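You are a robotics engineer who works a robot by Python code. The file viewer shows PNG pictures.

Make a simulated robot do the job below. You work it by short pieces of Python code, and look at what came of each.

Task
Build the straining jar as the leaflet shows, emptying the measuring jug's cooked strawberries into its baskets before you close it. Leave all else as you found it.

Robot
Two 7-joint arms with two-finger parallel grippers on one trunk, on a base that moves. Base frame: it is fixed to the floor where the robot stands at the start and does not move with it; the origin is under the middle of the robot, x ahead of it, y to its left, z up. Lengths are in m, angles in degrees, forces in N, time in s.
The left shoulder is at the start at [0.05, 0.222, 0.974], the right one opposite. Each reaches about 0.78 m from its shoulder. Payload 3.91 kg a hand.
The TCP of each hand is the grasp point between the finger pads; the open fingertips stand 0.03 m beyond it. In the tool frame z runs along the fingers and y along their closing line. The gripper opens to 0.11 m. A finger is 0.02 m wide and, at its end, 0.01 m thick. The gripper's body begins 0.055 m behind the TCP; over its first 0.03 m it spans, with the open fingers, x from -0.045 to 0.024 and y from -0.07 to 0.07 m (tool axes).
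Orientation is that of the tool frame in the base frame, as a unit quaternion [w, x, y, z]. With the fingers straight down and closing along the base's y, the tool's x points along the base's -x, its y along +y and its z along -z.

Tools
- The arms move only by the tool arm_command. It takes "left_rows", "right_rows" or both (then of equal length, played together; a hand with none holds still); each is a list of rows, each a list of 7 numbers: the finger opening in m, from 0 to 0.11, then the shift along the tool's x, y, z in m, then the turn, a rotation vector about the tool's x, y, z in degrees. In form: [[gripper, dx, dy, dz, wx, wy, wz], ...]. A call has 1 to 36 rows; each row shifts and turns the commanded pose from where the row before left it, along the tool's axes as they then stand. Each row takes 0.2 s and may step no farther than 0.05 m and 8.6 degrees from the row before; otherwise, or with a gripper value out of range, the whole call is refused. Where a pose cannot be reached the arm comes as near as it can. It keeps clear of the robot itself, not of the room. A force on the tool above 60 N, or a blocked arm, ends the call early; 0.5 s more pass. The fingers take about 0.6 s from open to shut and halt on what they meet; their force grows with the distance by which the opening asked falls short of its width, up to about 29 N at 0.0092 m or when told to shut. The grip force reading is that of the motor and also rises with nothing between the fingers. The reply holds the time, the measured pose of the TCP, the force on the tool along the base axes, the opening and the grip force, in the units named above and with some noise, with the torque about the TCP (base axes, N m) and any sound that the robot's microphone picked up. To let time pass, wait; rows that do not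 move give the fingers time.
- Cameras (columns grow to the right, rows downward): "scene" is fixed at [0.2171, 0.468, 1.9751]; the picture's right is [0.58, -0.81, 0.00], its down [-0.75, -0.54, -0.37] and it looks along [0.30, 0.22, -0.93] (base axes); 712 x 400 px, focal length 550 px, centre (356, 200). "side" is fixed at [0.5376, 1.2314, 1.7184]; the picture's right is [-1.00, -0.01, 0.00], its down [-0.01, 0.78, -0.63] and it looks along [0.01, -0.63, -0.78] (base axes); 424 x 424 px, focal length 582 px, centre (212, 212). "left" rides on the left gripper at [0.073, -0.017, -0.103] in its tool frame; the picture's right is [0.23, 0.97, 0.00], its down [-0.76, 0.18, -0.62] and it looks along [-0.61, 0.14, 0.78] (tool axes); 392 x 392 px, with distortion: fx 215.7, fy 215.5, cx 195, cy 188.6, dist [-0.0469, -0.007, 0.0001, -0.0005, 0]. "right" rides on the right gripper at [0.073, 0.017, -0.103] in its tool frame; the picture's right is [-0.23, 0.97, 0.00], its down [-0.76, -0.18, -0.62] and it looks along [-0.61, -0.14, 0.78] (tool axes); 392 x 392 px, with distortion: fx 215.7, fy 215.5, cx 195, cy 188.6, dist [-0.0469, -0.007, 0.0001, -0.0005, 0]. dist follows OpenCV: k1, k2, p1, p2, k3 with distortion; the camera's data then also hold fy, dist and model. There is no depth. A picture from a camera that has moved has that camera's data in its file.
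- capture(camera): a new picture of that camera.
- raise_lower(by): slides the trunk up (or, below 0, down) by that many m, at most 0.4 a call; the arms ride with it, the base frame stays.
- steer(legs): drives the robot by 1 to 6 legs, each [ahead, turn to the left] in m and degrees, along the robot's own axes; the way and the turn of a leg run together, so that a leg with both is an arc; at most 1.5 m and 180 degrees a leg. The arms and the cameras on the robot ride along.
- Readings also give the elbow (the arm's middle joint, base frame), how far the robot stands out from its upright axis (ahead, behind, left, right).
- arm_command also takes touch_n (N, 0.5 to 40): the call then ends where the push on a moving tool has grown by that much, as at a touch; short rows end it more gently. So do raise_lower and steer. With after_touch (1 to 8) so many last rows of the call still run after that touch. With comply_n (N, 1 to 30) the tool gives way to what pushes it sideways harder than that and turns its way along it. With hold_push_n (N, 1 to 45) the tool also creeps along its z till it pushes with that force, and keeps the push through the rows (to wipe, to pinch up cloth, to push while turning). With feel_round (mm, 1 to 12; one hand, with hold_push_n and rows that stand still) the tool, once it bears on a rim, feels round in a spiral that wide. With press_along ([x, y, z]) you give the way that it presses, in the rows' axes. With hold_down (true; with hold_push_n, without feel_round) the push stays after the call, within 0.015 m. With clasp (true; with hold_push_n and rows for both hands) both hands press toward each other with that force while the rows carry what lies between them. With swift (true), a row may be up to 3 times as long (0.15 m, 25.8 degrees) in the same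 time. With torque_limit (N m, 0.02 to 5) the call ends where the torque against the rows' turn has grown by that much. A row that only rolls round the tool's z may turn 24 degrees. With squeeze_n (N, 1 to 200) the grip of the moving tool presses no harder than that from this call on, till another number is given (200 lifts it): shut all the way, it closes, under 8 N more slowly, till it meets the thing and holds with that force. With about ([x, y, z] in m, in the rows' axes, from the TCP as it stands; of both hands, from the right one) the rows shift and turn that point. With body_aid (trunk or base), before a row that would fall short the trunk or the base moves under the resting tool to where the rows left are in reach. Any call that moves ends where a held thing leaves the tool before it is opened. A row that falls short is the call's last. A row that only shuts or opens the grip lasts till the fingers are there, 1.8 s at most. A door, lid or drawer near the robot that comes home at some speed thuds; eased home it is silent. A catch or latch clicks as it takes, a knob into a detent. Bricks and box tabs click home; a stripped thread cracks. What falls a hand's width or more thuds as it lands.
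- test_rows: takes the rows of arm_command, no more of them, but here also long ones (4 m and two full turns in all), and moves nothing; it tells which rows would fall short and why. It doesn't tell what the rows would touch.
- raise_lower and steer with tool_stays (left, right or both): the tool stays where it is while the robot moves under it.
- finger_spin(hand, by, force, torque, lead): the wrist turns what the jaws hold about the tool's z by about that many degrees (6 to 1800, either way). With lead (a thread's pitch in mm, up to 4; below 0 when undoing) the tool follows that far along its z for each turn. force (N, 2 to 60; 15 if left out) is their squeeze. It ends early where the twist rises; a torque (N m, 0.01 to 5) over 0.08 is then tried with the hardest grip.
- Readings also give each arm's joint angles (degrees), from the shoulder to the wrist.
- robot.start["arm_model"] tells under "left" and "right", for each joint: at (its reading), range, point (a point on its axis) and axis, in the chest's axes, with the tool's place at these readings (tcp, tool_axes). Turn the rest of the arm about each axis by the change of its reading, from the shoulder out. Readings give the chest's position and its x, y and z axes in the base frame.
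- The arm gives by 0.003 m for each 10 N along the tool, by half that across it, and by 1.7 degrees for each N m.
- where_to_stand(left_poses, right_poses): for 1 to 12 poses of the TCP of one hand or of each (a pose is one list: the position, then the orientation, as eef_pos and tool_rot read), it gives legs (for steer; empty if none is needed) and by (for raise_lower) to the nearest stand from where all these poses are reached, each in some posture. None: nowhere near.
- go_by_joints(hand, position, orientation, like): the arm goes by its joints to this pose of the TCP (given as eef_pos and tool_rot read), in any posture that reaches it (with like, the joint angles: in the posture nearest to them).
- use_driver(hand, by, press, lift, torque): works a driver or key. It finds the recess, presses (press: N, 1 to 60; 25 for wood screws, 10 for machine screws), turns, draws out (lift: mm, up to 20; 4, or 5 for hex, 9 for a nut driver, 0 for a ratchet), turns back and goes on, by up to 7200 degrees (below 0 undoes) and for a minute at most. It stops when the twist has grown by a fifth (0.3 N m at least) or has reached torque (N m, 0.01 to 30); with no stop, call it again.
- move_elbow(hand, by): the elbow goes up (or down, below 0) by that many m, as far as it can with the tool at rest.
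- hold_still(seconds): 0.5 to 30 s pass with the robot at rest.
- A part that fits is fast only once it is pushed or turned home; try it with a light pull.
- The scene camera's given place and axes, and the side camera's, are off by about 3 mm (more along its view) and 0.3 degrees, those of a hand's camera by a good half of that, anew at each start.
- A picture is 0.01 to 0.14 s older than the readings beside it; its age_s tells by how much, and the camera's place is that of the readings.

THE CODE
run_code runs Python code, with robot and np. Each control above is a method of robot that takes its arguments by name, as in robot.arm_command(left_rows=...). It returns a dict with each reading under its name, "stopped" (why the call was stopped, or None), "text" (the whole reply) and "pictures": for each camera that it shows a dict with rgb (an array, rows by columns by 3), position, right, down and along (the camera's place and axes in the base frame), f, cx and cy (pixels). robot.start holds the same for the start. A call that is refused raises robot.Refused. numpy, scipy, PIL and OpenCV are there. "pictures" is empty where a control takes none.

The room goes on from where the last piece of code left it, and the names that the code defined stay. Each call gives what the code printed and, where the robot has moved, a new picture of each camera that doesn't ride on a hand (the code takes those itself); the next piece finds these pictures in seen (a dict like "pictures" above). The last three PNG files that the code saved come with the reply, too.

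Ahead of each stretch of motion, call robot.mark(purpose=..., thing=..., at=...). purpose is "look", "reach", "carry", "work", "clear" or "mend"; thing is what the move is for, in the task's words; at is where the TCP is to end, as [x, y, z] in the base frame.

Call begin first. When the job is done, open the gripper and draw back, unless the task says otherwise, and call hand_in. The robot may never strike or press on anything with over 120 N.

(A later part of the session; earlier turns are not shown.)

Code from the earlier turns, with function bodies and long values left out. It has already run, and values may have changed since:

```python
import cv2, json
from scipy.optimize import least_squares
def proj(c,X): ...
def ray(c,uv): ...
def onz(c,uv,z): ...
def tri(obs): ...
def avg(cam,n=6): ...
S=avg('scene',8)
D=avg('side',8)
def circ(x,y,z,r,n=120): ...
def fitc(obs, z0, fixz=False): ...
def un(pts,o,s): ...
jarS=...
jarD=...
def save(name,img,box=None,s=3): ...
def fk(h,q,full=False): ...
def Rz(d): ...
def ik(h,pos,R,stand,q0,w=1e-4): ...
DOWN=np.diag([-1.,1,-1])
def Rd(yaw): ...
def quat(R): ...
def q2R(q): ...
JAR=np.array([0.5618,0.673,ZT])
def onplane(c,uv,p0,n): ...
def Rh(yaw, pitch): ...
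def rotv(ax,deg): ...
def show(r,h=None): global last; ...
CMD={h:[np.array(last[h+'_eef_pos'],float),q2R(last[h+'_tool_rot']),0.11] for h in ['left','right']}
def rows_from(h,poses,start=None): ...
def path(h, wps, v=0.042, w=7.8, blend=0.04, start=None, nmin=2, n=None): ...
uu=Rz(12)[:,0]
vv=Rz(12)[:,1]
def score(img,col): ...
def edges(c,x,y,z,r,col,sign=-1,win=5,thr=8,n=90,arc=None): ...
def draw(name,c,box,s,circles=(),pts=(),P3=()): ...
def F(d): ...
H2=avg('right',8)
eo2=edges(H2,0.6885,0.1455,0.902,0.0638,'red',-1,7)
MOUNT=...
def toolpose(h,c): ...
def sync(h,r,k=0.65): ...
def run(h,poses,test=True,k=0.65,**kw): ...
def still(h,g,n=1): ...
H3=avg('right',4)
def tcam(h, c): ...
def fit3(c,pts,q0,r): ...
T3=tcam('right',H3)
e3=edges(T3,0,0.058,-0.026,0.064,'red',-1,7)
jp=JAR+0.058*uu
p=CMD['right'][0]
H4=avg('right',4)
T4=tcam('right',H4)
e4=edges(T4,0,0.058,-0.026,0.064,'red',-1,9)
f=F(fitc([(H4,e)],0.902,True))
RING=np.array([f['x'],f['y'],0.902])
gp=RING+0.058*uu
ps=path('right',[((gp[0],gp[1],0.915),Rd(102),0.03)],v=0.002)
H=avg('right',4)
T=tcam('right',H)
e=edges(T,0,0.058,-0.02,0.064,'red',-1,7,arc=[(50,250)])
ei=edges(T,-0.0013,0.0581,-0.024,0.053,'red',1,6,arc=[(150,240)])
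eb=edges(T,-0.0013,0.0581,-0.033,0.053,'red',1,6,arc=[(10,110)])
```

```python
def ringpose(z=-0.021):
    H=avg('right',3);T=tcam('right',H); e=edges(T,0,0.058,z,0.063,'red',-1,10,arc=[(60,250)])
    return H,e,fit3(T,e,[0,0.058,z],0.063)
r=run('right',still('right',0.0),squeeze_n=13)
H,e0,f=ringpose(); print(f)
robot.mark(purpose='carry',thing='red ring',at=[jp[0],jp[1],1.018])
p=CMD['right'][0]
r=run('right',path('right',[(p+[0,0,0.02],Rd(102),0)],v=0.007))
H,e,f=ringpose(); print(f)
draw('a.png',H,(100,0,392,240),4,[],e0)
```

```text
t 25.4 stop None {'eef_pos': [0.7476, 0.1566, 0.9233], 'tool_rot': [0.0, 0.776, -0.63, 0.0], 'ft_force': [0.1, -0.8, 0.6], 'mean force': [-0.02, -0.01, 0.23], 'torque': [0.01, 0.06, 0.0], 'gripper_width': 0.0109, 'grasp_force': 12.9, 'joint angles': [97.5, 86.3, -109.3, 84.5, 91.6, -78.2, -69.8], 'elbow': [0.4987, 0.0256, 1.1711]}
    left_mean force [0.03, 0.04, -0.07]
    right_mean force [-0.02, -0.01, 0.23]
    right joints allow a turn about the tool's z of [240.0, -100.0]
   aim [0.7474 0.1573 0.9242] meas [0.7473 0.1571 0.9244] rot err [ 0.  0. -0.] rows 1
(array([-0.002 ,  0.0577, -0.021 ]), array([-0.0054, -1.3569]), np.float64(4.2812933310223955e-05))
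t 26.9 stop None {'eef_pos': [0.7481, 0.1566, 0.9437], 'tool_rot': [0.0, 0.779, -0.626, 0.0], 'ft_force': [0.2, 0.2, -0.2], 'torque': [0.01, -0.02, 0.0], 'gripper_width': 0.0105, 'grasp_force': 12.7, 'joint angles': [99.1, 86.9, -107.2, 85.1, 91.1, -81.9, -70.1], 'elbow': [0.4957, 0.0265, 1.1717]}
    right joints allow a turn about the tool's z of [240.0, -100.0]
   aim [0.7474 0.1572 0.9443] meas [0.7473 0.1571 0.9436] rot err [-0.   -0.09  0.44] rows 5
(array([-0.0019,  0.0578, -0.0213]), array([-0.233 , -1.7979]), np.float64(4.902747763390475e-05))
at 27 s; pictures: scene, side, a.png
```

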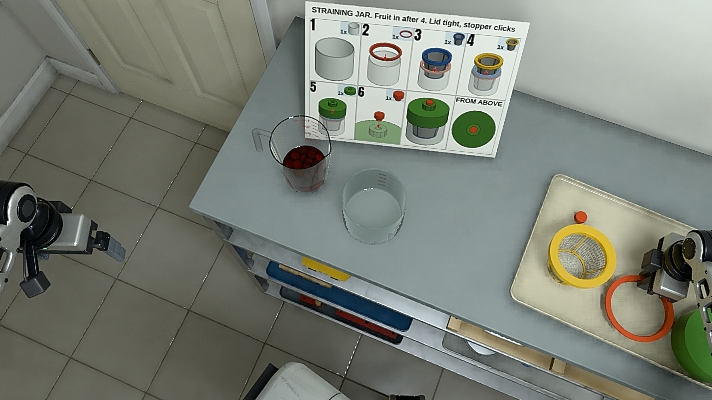

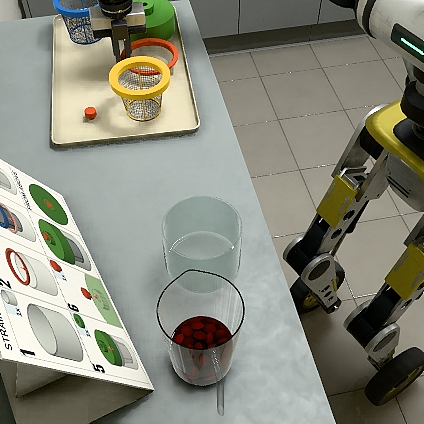

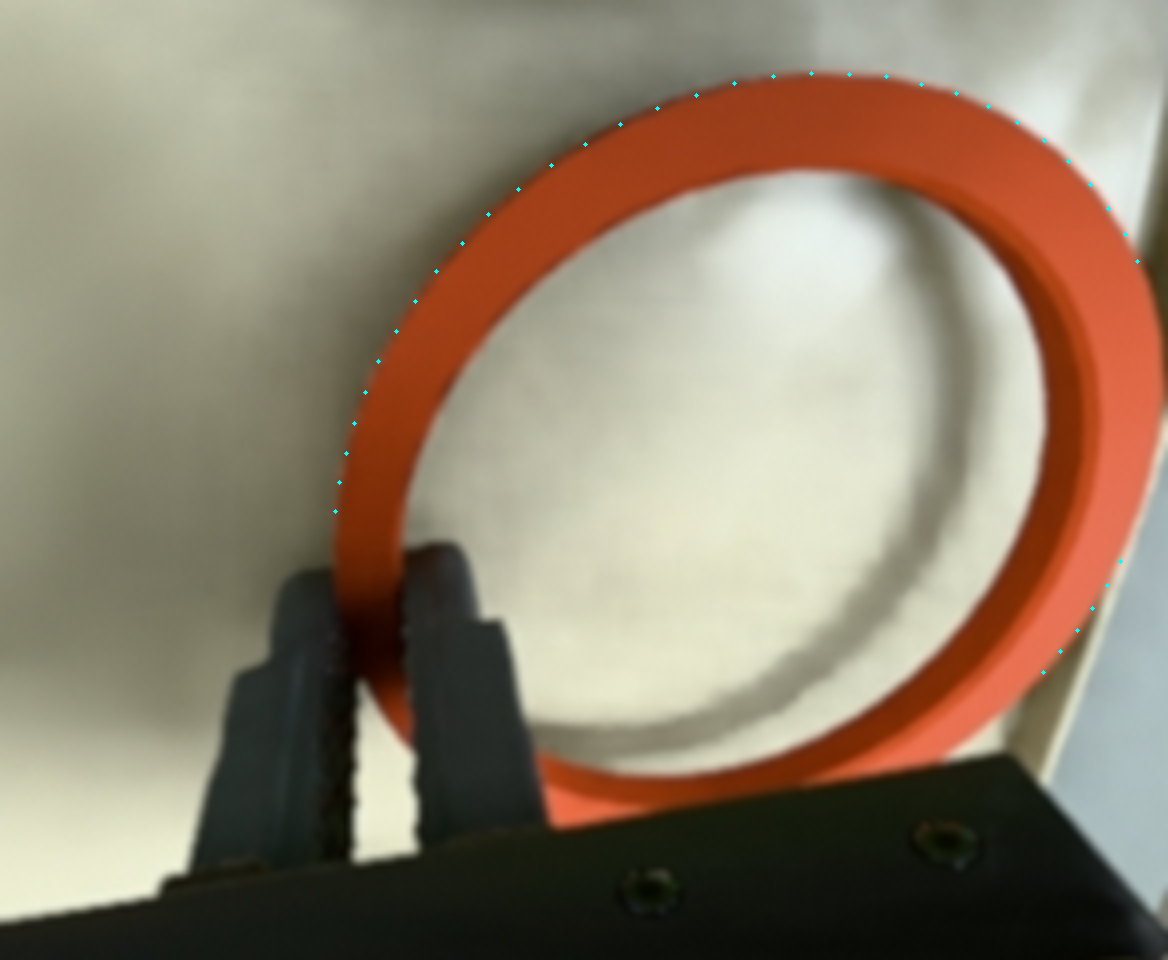

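```python
p=CMD['right'][0]
JAR=np.array([0.561,0.6745,0.889]); jp=JAR+0.058*uu+0.001*vv
r=run('right',path('right',[((p[0],p[1],1.065),Rd(102),0),((jp[0],jp[1],1.055),Rd(102),0)],v=0.035,blend=0.045))
H5,e,f=ringpose(); print(f)
D5=avg('side',4);S5=avg('scene',4)
draw('a.png',H5,(100,0,392,240),5,[(JAR[0],JAR[1],0.989,0.063),(JAR[0],JAR[1],0.889,0.063)])
save('b.png',D5['rgb'],(130,140,270,300),7)
```

```text
t 31.5 stop None {'eef_pos': [0.6179, 0.6883, 1.0552], 'tool_rot': [0.003, 0.776, -0.631, 0.0], 'ft_force': [0.7, -0.4, 0.3], 'torque': [0.0, 0.0, -0.01], 'gripper_width': 0.0105, 'grasp_force': 12.8, 'joint angles': [100.3, 4.1, -95.3, 48.9, 100.8, -93.7, -23.0], 'elbow': [0.5422, 0.4107, 1.2245]}
    right joints allow a turn about the tool's z of [200.0, -150.0]
   aim [0.6175 0.6875 1.055 ] meas [0.6181 0.6885 1.0555] rot err [-0.32  0.22 -0.24] rows 21
(array([-0.0019,  0.0579, -0.0209]), array([-0.2109, -1.0604]), np.float64(6.069585323369847e-05))
at 31 s; pictures: scene, side, a.png, b.png
```

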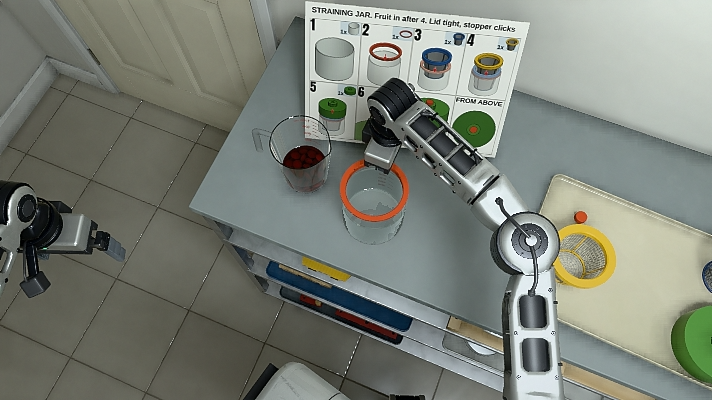

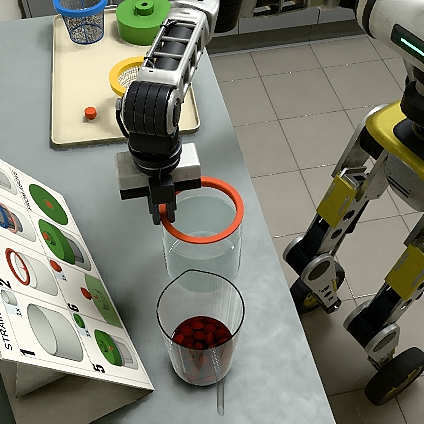

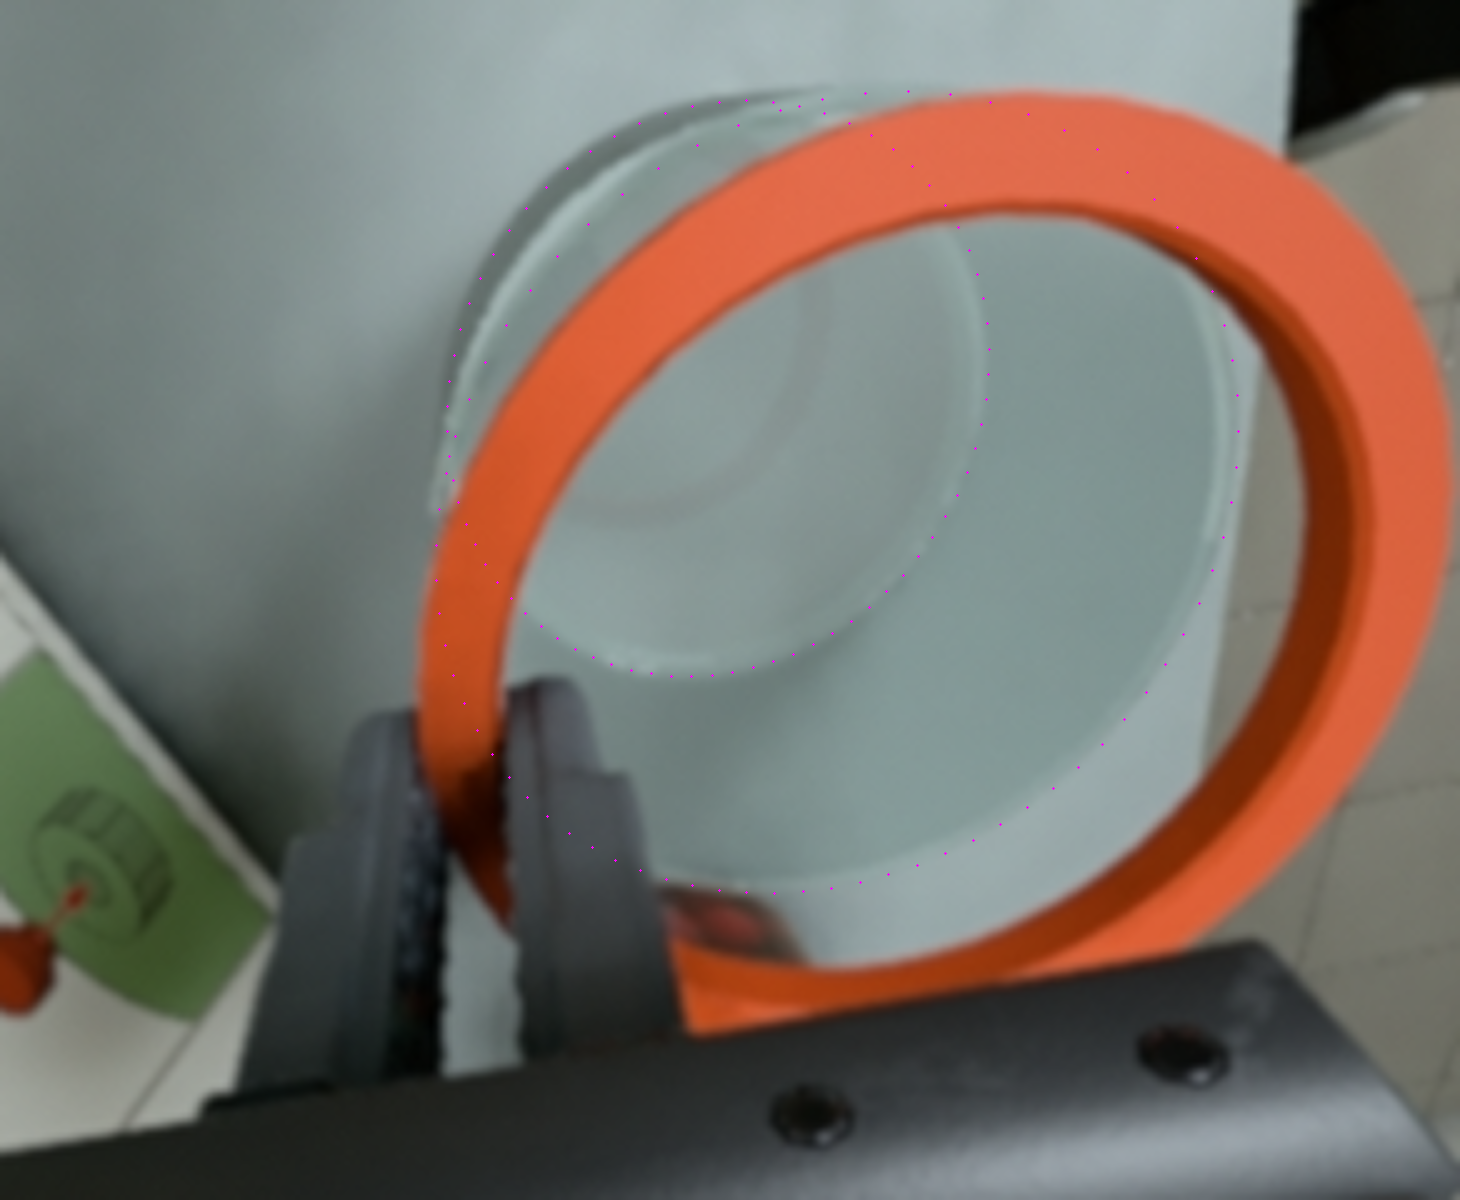

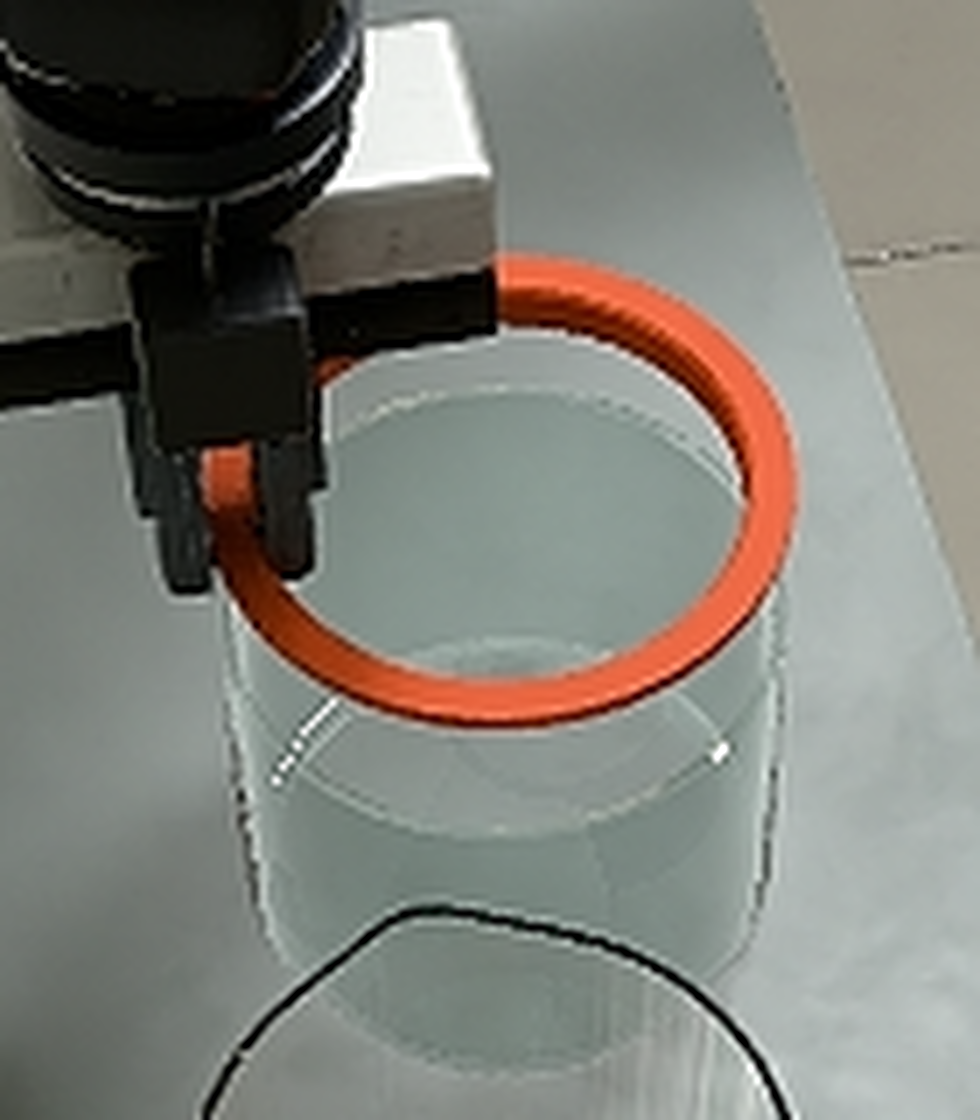

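```python
def enh(c,sig=8,g=6):
    a=c['rgb'].astype(float);gr=a[...,1:].mean(2);m=(a[...,0]-a[...,1]<10).astype(float)*(gr>85)
    b=cv2.GaussianBlur(gr*m,(0,0),sig)/(cv2.GaussianBlur(m,(0,0),sig)+1e-6)
    d=dict(c);d['rgb']=np.repeat(np.clip(128+g*(gr-b),0,255).astype(np.uint8)[...,None],3,2);return d
H5=avg('right',10)
draw('a.png',enh(H5),(170,0,370,200),7)
eS=edges(S5,0.561,0.674,1.032,0.0635,'red',-1,3,arc=[(80,340)]);eD=edges(D5,0.561,0.674,1.032,0.0635,'red',-1,3,arc=[(45,260)])
print('ring stereo',F(fitc([(S5,eS),(D5,eD)],1.03)))
print('S',F(fitc([(S5,eS)],1.033,True)),'D',F(fitc([(D5,eD)],1.033,True)))
p,R=toolpose('right',H5); print('hand', p+R@DOWN@f[0], p)
for z in [0.985,0.99]: print('jar S',F(fitc([(S,jarS)],z,True)),'D',F(fitc([(D,jarD)],z,True)))
```

```text
ring stereo {'x': 0.562, 'y': 0.6738, 'z': 1.0312, 'r': 0.065, 'rms': 0.0007}
S {'x': 0.5616, 'y': 0.673, 'z': 1.033, 'r': 0.0643, 'rms': 0.0002} D {'x': 0.5616, 'y': 0.6753, 'z': 1.033, 'r': 0.0653, 'rms': 0.0003}
hand [0.562  0.675  1.0351] [0.6184 0.6888 1.0557]
jar S {'x': 0.5633, 'y': 0.6728, 'z': 0.985, 'r': 0.0636, 'rms': 0.0009} D {'x': 0.5609, 'y': 0.6732, 'z': 0.985, 'r': 0.0637, 'rms': 0.0005}
jar S {'x': 0.5616, 'y': 0.6717, 'z': 0.99, 'r': 0.0633, 'rms': 0.0009} D {'x': 0.5607, 'y': 0.677, 'z': 0.99, 'r': 0.0632, 'rms': 0.0005}
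at 31 s; pictures: a.png
```

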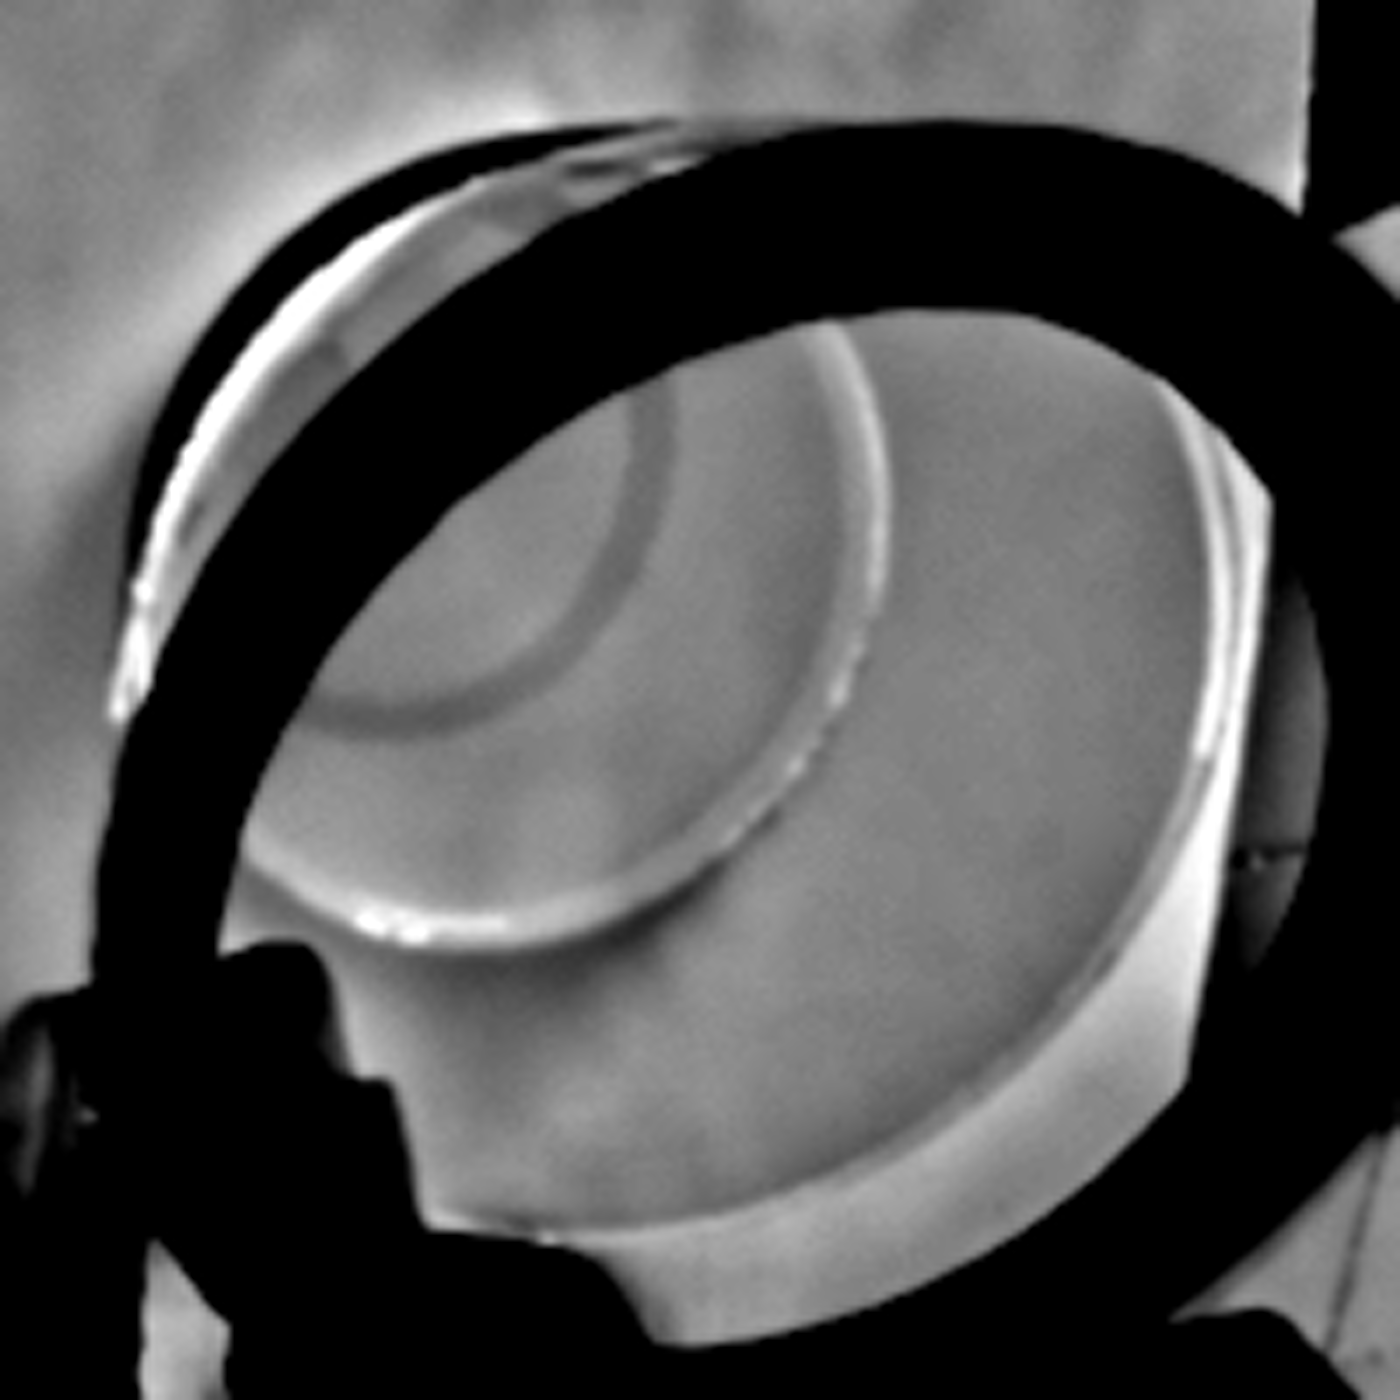

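```python
po=un([(108,715),(133,585),(165,480),(215,390),(300,285),(400,215),(475,178),(600,140),(1222,450),(1240,570),(1235,700),(1200,815),(1115,960),(550,1248)],(170,0),7)
pi=un([(1160,390),(1200,520),(1207,620),(1193,750),(1150,870),(1060,1000),(950,1105),(820,1182),(700,1215),(580,1228)],(170,0),7)
for z in [0.987,0.989,0.991,0.993]:
    a=F(fitc([(H5,po)],z,True)); print(a, np.mean([np.hypot(*(onz(H5,q,z)[:2]-[a['x'],a['y']])) for q in pi]))
e=edges(tcam('right',H5),0,0.058,-0.021,0.063,'red',-1,10,arc=[(60,215)])
for z in [1.032,1.034,1.036]: print('ring',F(fitc([(H5,e)],z,True)))
```

```text
{'x': 0.5618, 'y': 0.6741, 'z': 0.987, 'r': 0.0647, 'rms': 0.0007} 0.061521512656458534
{'x': 0.5624, 'y': 0.6734, 'z': 0.989, 'r': 0.064, 'rms': 0.0007} 0.060780562315986206
{'x': 0.5631, 'y': 0.6727, 'z': 0.991, 'r': 0.0632, 'rms': 0.0006} 0.06010872383911596
{'x': 0.5637, 'y': 0.672, 'z': 0.993, 'r': 0.0625, 'rms': 0.0006} 0.05936777007341929
ring {'x': 0.5604, 'y': 0.6774, 'z': 1.032, 'r': 0.0655, 'rms': 0.0001}
ring {'x': 0.5612, 'y': 0.6764, 'z': 1.034, 'r': 0.0645, 'rms': 0.0001}
ring {'x': 0.5621, 'y': 0.6754, 'z': 1.036, 'r': 0.0635, 'rms': 0.0001}
at 31 s; pictures: none, as the robot has not moved
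```

```python
p=CMD['right'][0].copy(); R=CMD['right'][1].copy()
t=p+[0.001,-0.0017,0]
r=run('right',path('right',[(t+[0,0,-0.03],Rd(102),0)],v=0.015))
t=t+[0,0,-0.048]
r=run('right',path('right',[(t,Rd(102),0)],v=0.002),touch_n=2.0)
H6,e,f=ringpose(); print(f)
D6=avg('side',4);S6=avg('scene',4)
draw('a.png',H6,(100,0,392,240),4,[(0.5626,0.6732,0.9897,0.0637)])
save('b.png',D6['rgb'],(140,160,260,300),8)
save('c.png',S6['rgb'],(330,145,420,250),9)
eS=edges(S6,0.562,0.673,0.99,0.0645,'red',-1,3,arc=[(80,340)]);eD=edges(D6,0.562,0.673,0.99,0.0645,'red',-1,3,arc=[(45,260)])
print('ring stereo',F(fitc([(S6,eS),(D6,eD)],0.99)))
```

```text
t 32.6 stop None {'eef_pos': [0.6198, 0.6857, 1.0257], 'tool_rot': [-0.002, 0.777, -0.63, 0.001], 'ft_force': [-0.6, 0.6, -0.6], 'torque': [0.0, -0.02, 0.01], 'gripper_width': 0.0105, 'grasp_force': 12.4, 'joint angles': [98.3, 5.4, -98.0, 52.0, 100.7, -89.3, -21.8], 'elbow': [0.549, 0.4068, 1.2143]}
    right joints allow a turn about the tool's z of [200.0, -150.0]
   aim [0.6189 0.6865 1.0253] meas [0.6194 0.6863 1.026 ] rot err [ 0.11 -0.26 -0.09] rows 4
t 34.3 stop stopped in row 6 (right hand): the force on the tool changed by as much as was asked; the commanded pose now lies on the row's line, as far along as the tool got {'eef_pos': [0.6183, 0.6881, 1.019], 'tool_rot': [-0.001, 0.777, -0.63, 0.0], 'ft_force': [-0.6, -0.8, 0.2], 'torque': [0.01, 0.03, -0.01], 'gripper_width': 0.0105, 'grasp_force': 13.2, 'joint angles': [97.6, 5.5, -97.9, 52.3, 100.2, -88.8, -21.7], 'elbow': [0.5496, 0.4096, 1.2093]}
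    right joints allow a turn about the tool's z of [200.0, -150.0]
    stopped in row 6 (right hand) the force on the tool changed by as much as was asked; the commanded pose now lies on the row's line, as far along as the tool got
   aim [0.6189 0.6865 1.0073] meas [0.6189 0.6875 1.0192] rot err [ 0.1  -0.14 -0.08] rows 12
(array([-0.0019,  0.0579, -0.0209]), array([-0.4542, -1.1301]), np.float64(4.377699000797375e-05))
ring stereo {'x': 0.5627, 'y': 0.6734, 'z': 0.9939, 'r': 0.0648, 'rms': 0.0007}
at 34 s; pictures: scene, side, a.png, b.png, c.png
```

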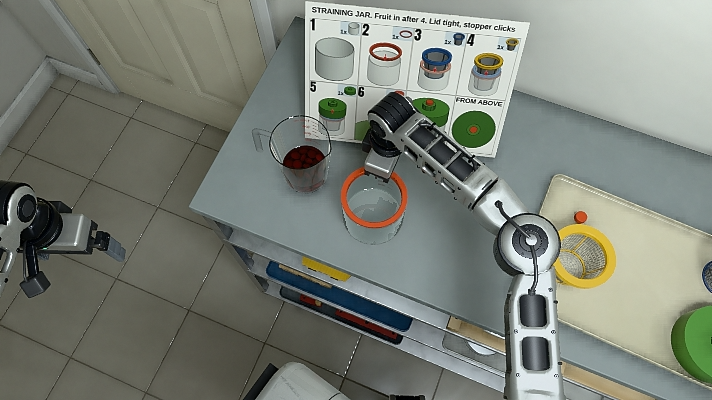

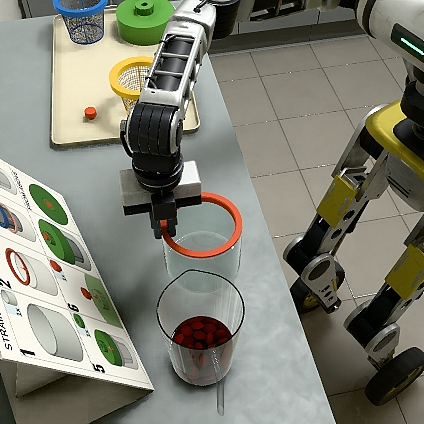

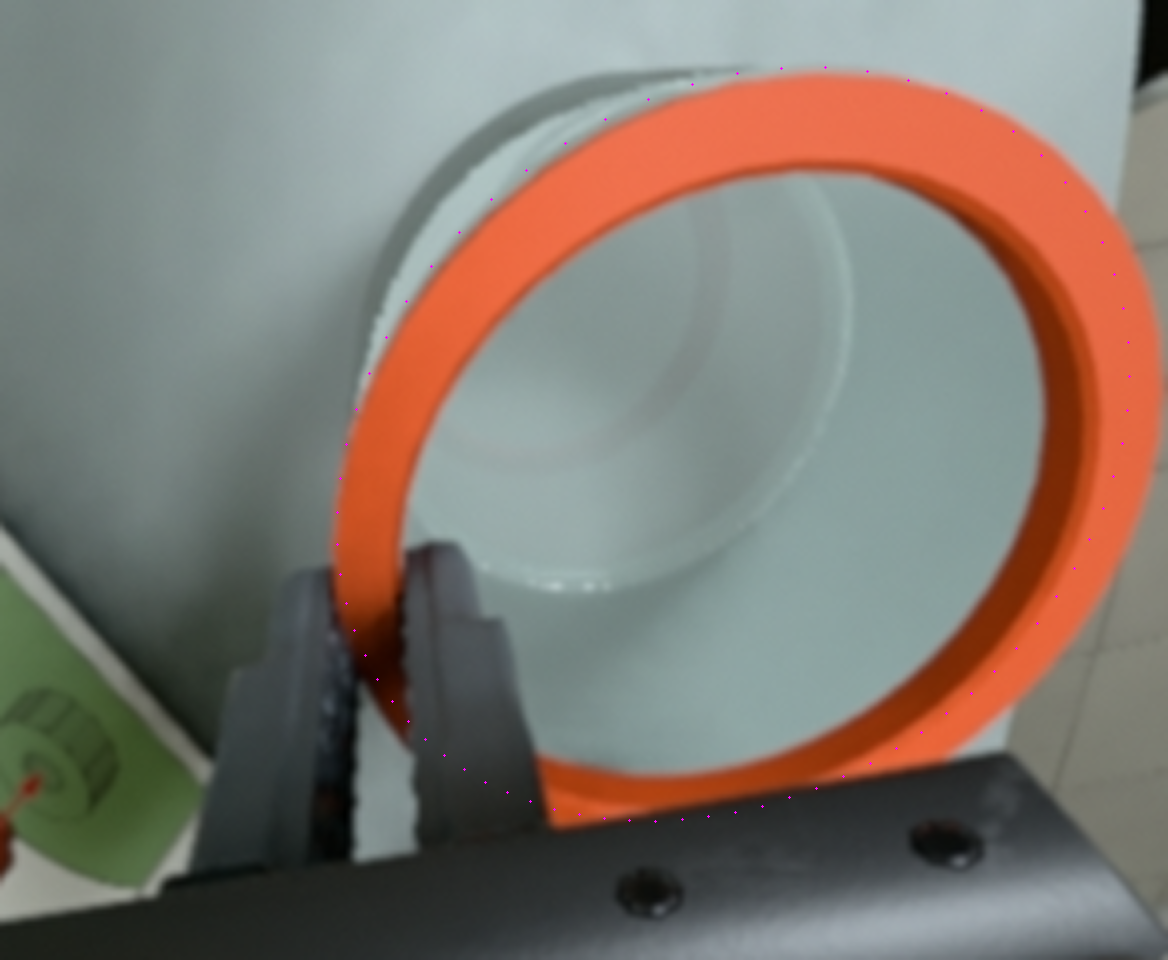

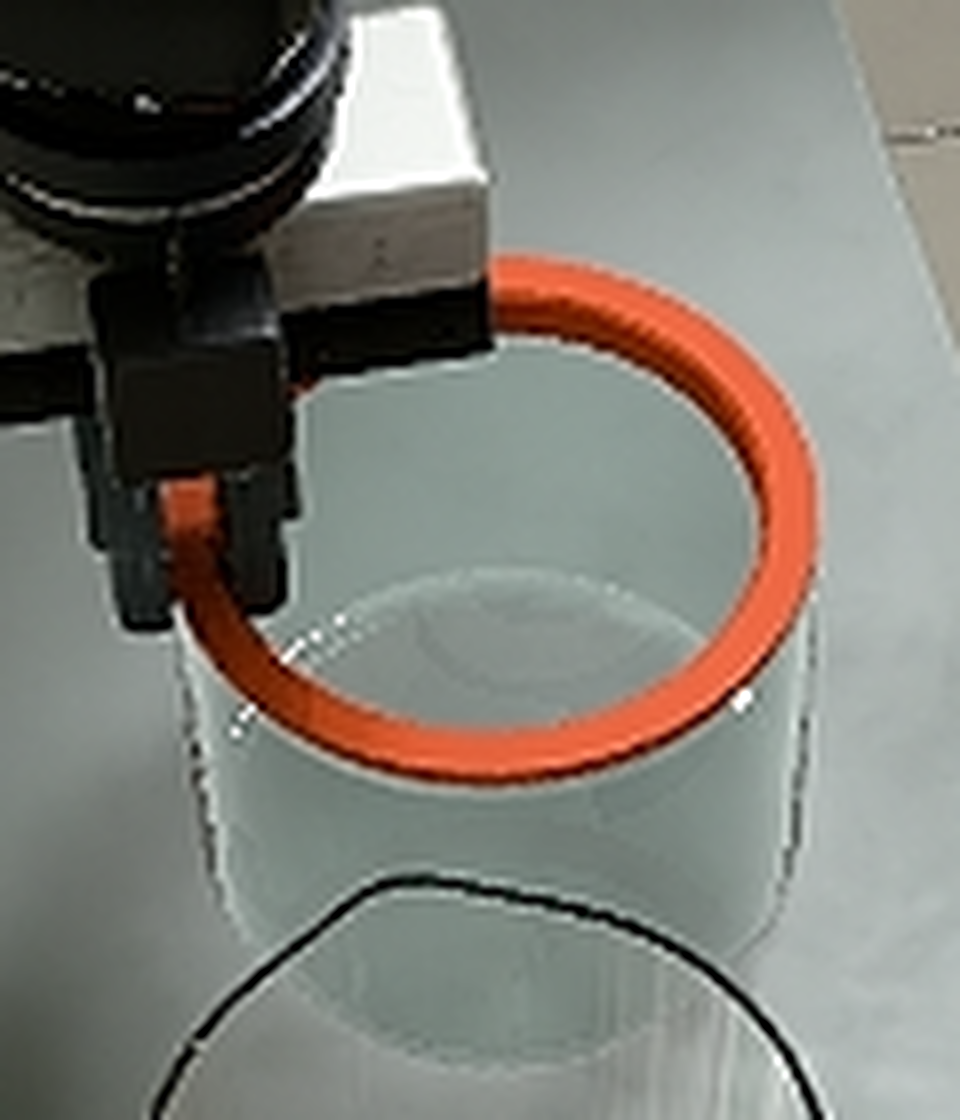

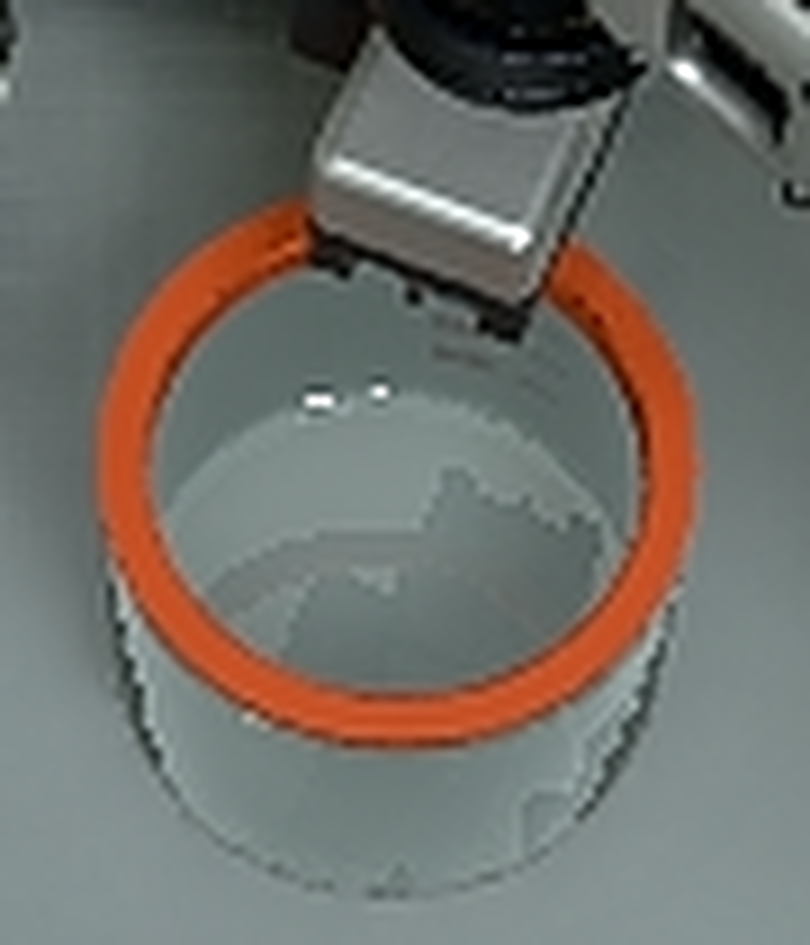

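```python
p=CMD['right'][0].copy()
t=p+0.0011*uu-0.0007*vv
ps=[(t+[0,0,0.0003],Rd(102),0)]+[(t+[0,0,-0.001*k],Rd(102),0) for k in range(0,10)]
r=run('right',ps,touch_n=2.0)
H6,e,f=ringpose(); print(f)
D6=avg('side',4);S6=avg('scene',4)
save('b.png',D6['rgb'],(140,160,260,300),8)
eS=edges(S6,0.562,0.673,0.99,0.0645,'red',-1,3,arc=[(80,340)]);eD=edges(D6,0.562,0.673,0.99,0.0645,'red',-1,3,arc=[(45,260)])
print('ring stereo',F(fitc([(S6,eS),(D6,eD)],0.99)))
```

```text
t 35.8 stop stopped in row 5 (right hand): the force on the tool changed by as much as was asked; the commanded pose now lies on the row's line, as far along as the tool got {'eef_pos': [0.6186, 0.6859, 1.0193], 'tool_rot': [0.003, 0.78, -0.626, 0.0], 'ft_force': [0.2, 0.0, -0.2], 'torque': [0.02, 0.0, -0.02], 'gripper_width': 0.0105, 'grasp_force': 12.7, 'joint angles': [97.5, 5.3, -97.7, 51.4, 100.3, -89.4, -22.7], 'elbow': [0.5493, 0.4088, 1.2128]}
    right joints allow a turn about the tool's z of [200.0, -150.0]
    stopped in row 5 (right hand) the force on the tool changed by as much as was asked; the commanded pose now lies on the row's line, as far along as the tool got
   aim [0.6201 0.6871 1.0102] meas [0.6189 0.6862 1.0199] rot err [-0.25  0.17  0.43] rows 11
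(array([-0.0019,  0.0578, -0.0205]), array([-0.4702, -0.7405]), np.float64(5.435802549877411e-05))
ring stereo {'x': 0.5634, 'y': 0.6724, 'z': 0.9944, 'r': 0.0648, 'rms': 0.0007}
at 36 s; pictures: scene, side, b.png
```

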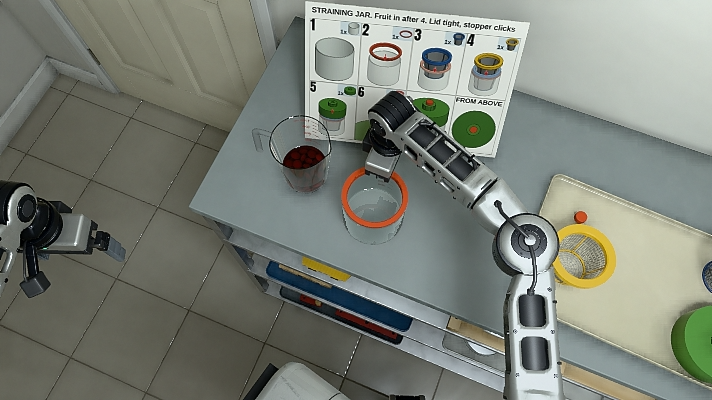

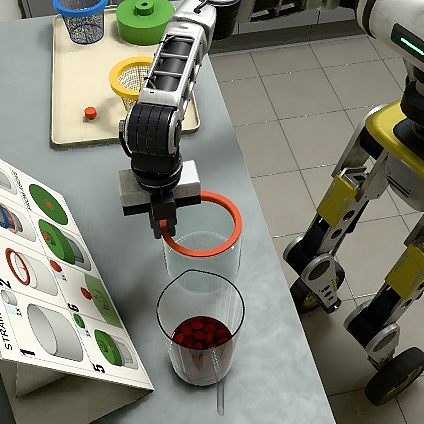

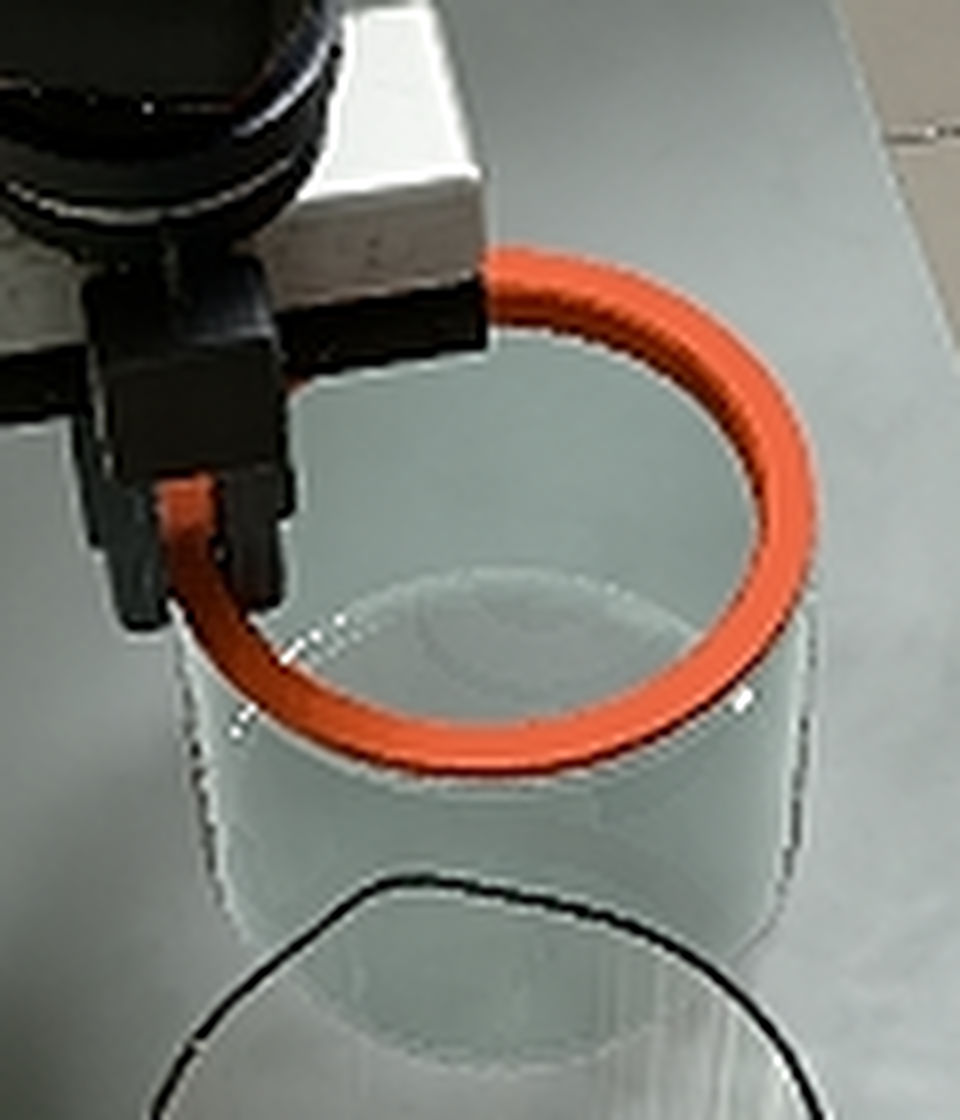

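```python
H6=avg('right',10)
draw('a.png',enh(H6,8,4),(175,5,300,120),10,[(0.5626,0.6732,0.9890,0.0637)])
def enh2(c,lo=110,hi=200):
    d=dict(c);d['rgb']=np.clip((c['rgb'].astype(float)-lo)/(hi-lo)*255,0,255).astype(np.uint8);return d
draw('b.png',enh2(D,125,205),(155,188,250,268),13,[(0.5609,0.6735,0.9854,0.0637)])
draw('c.png',enh2(S,90,180),(335,162,413,235),15,[(0.5632,0.6727,0.9854,0.0637)])
```

```text
at 36 s; pictures: a.png, b.png, c.png
```

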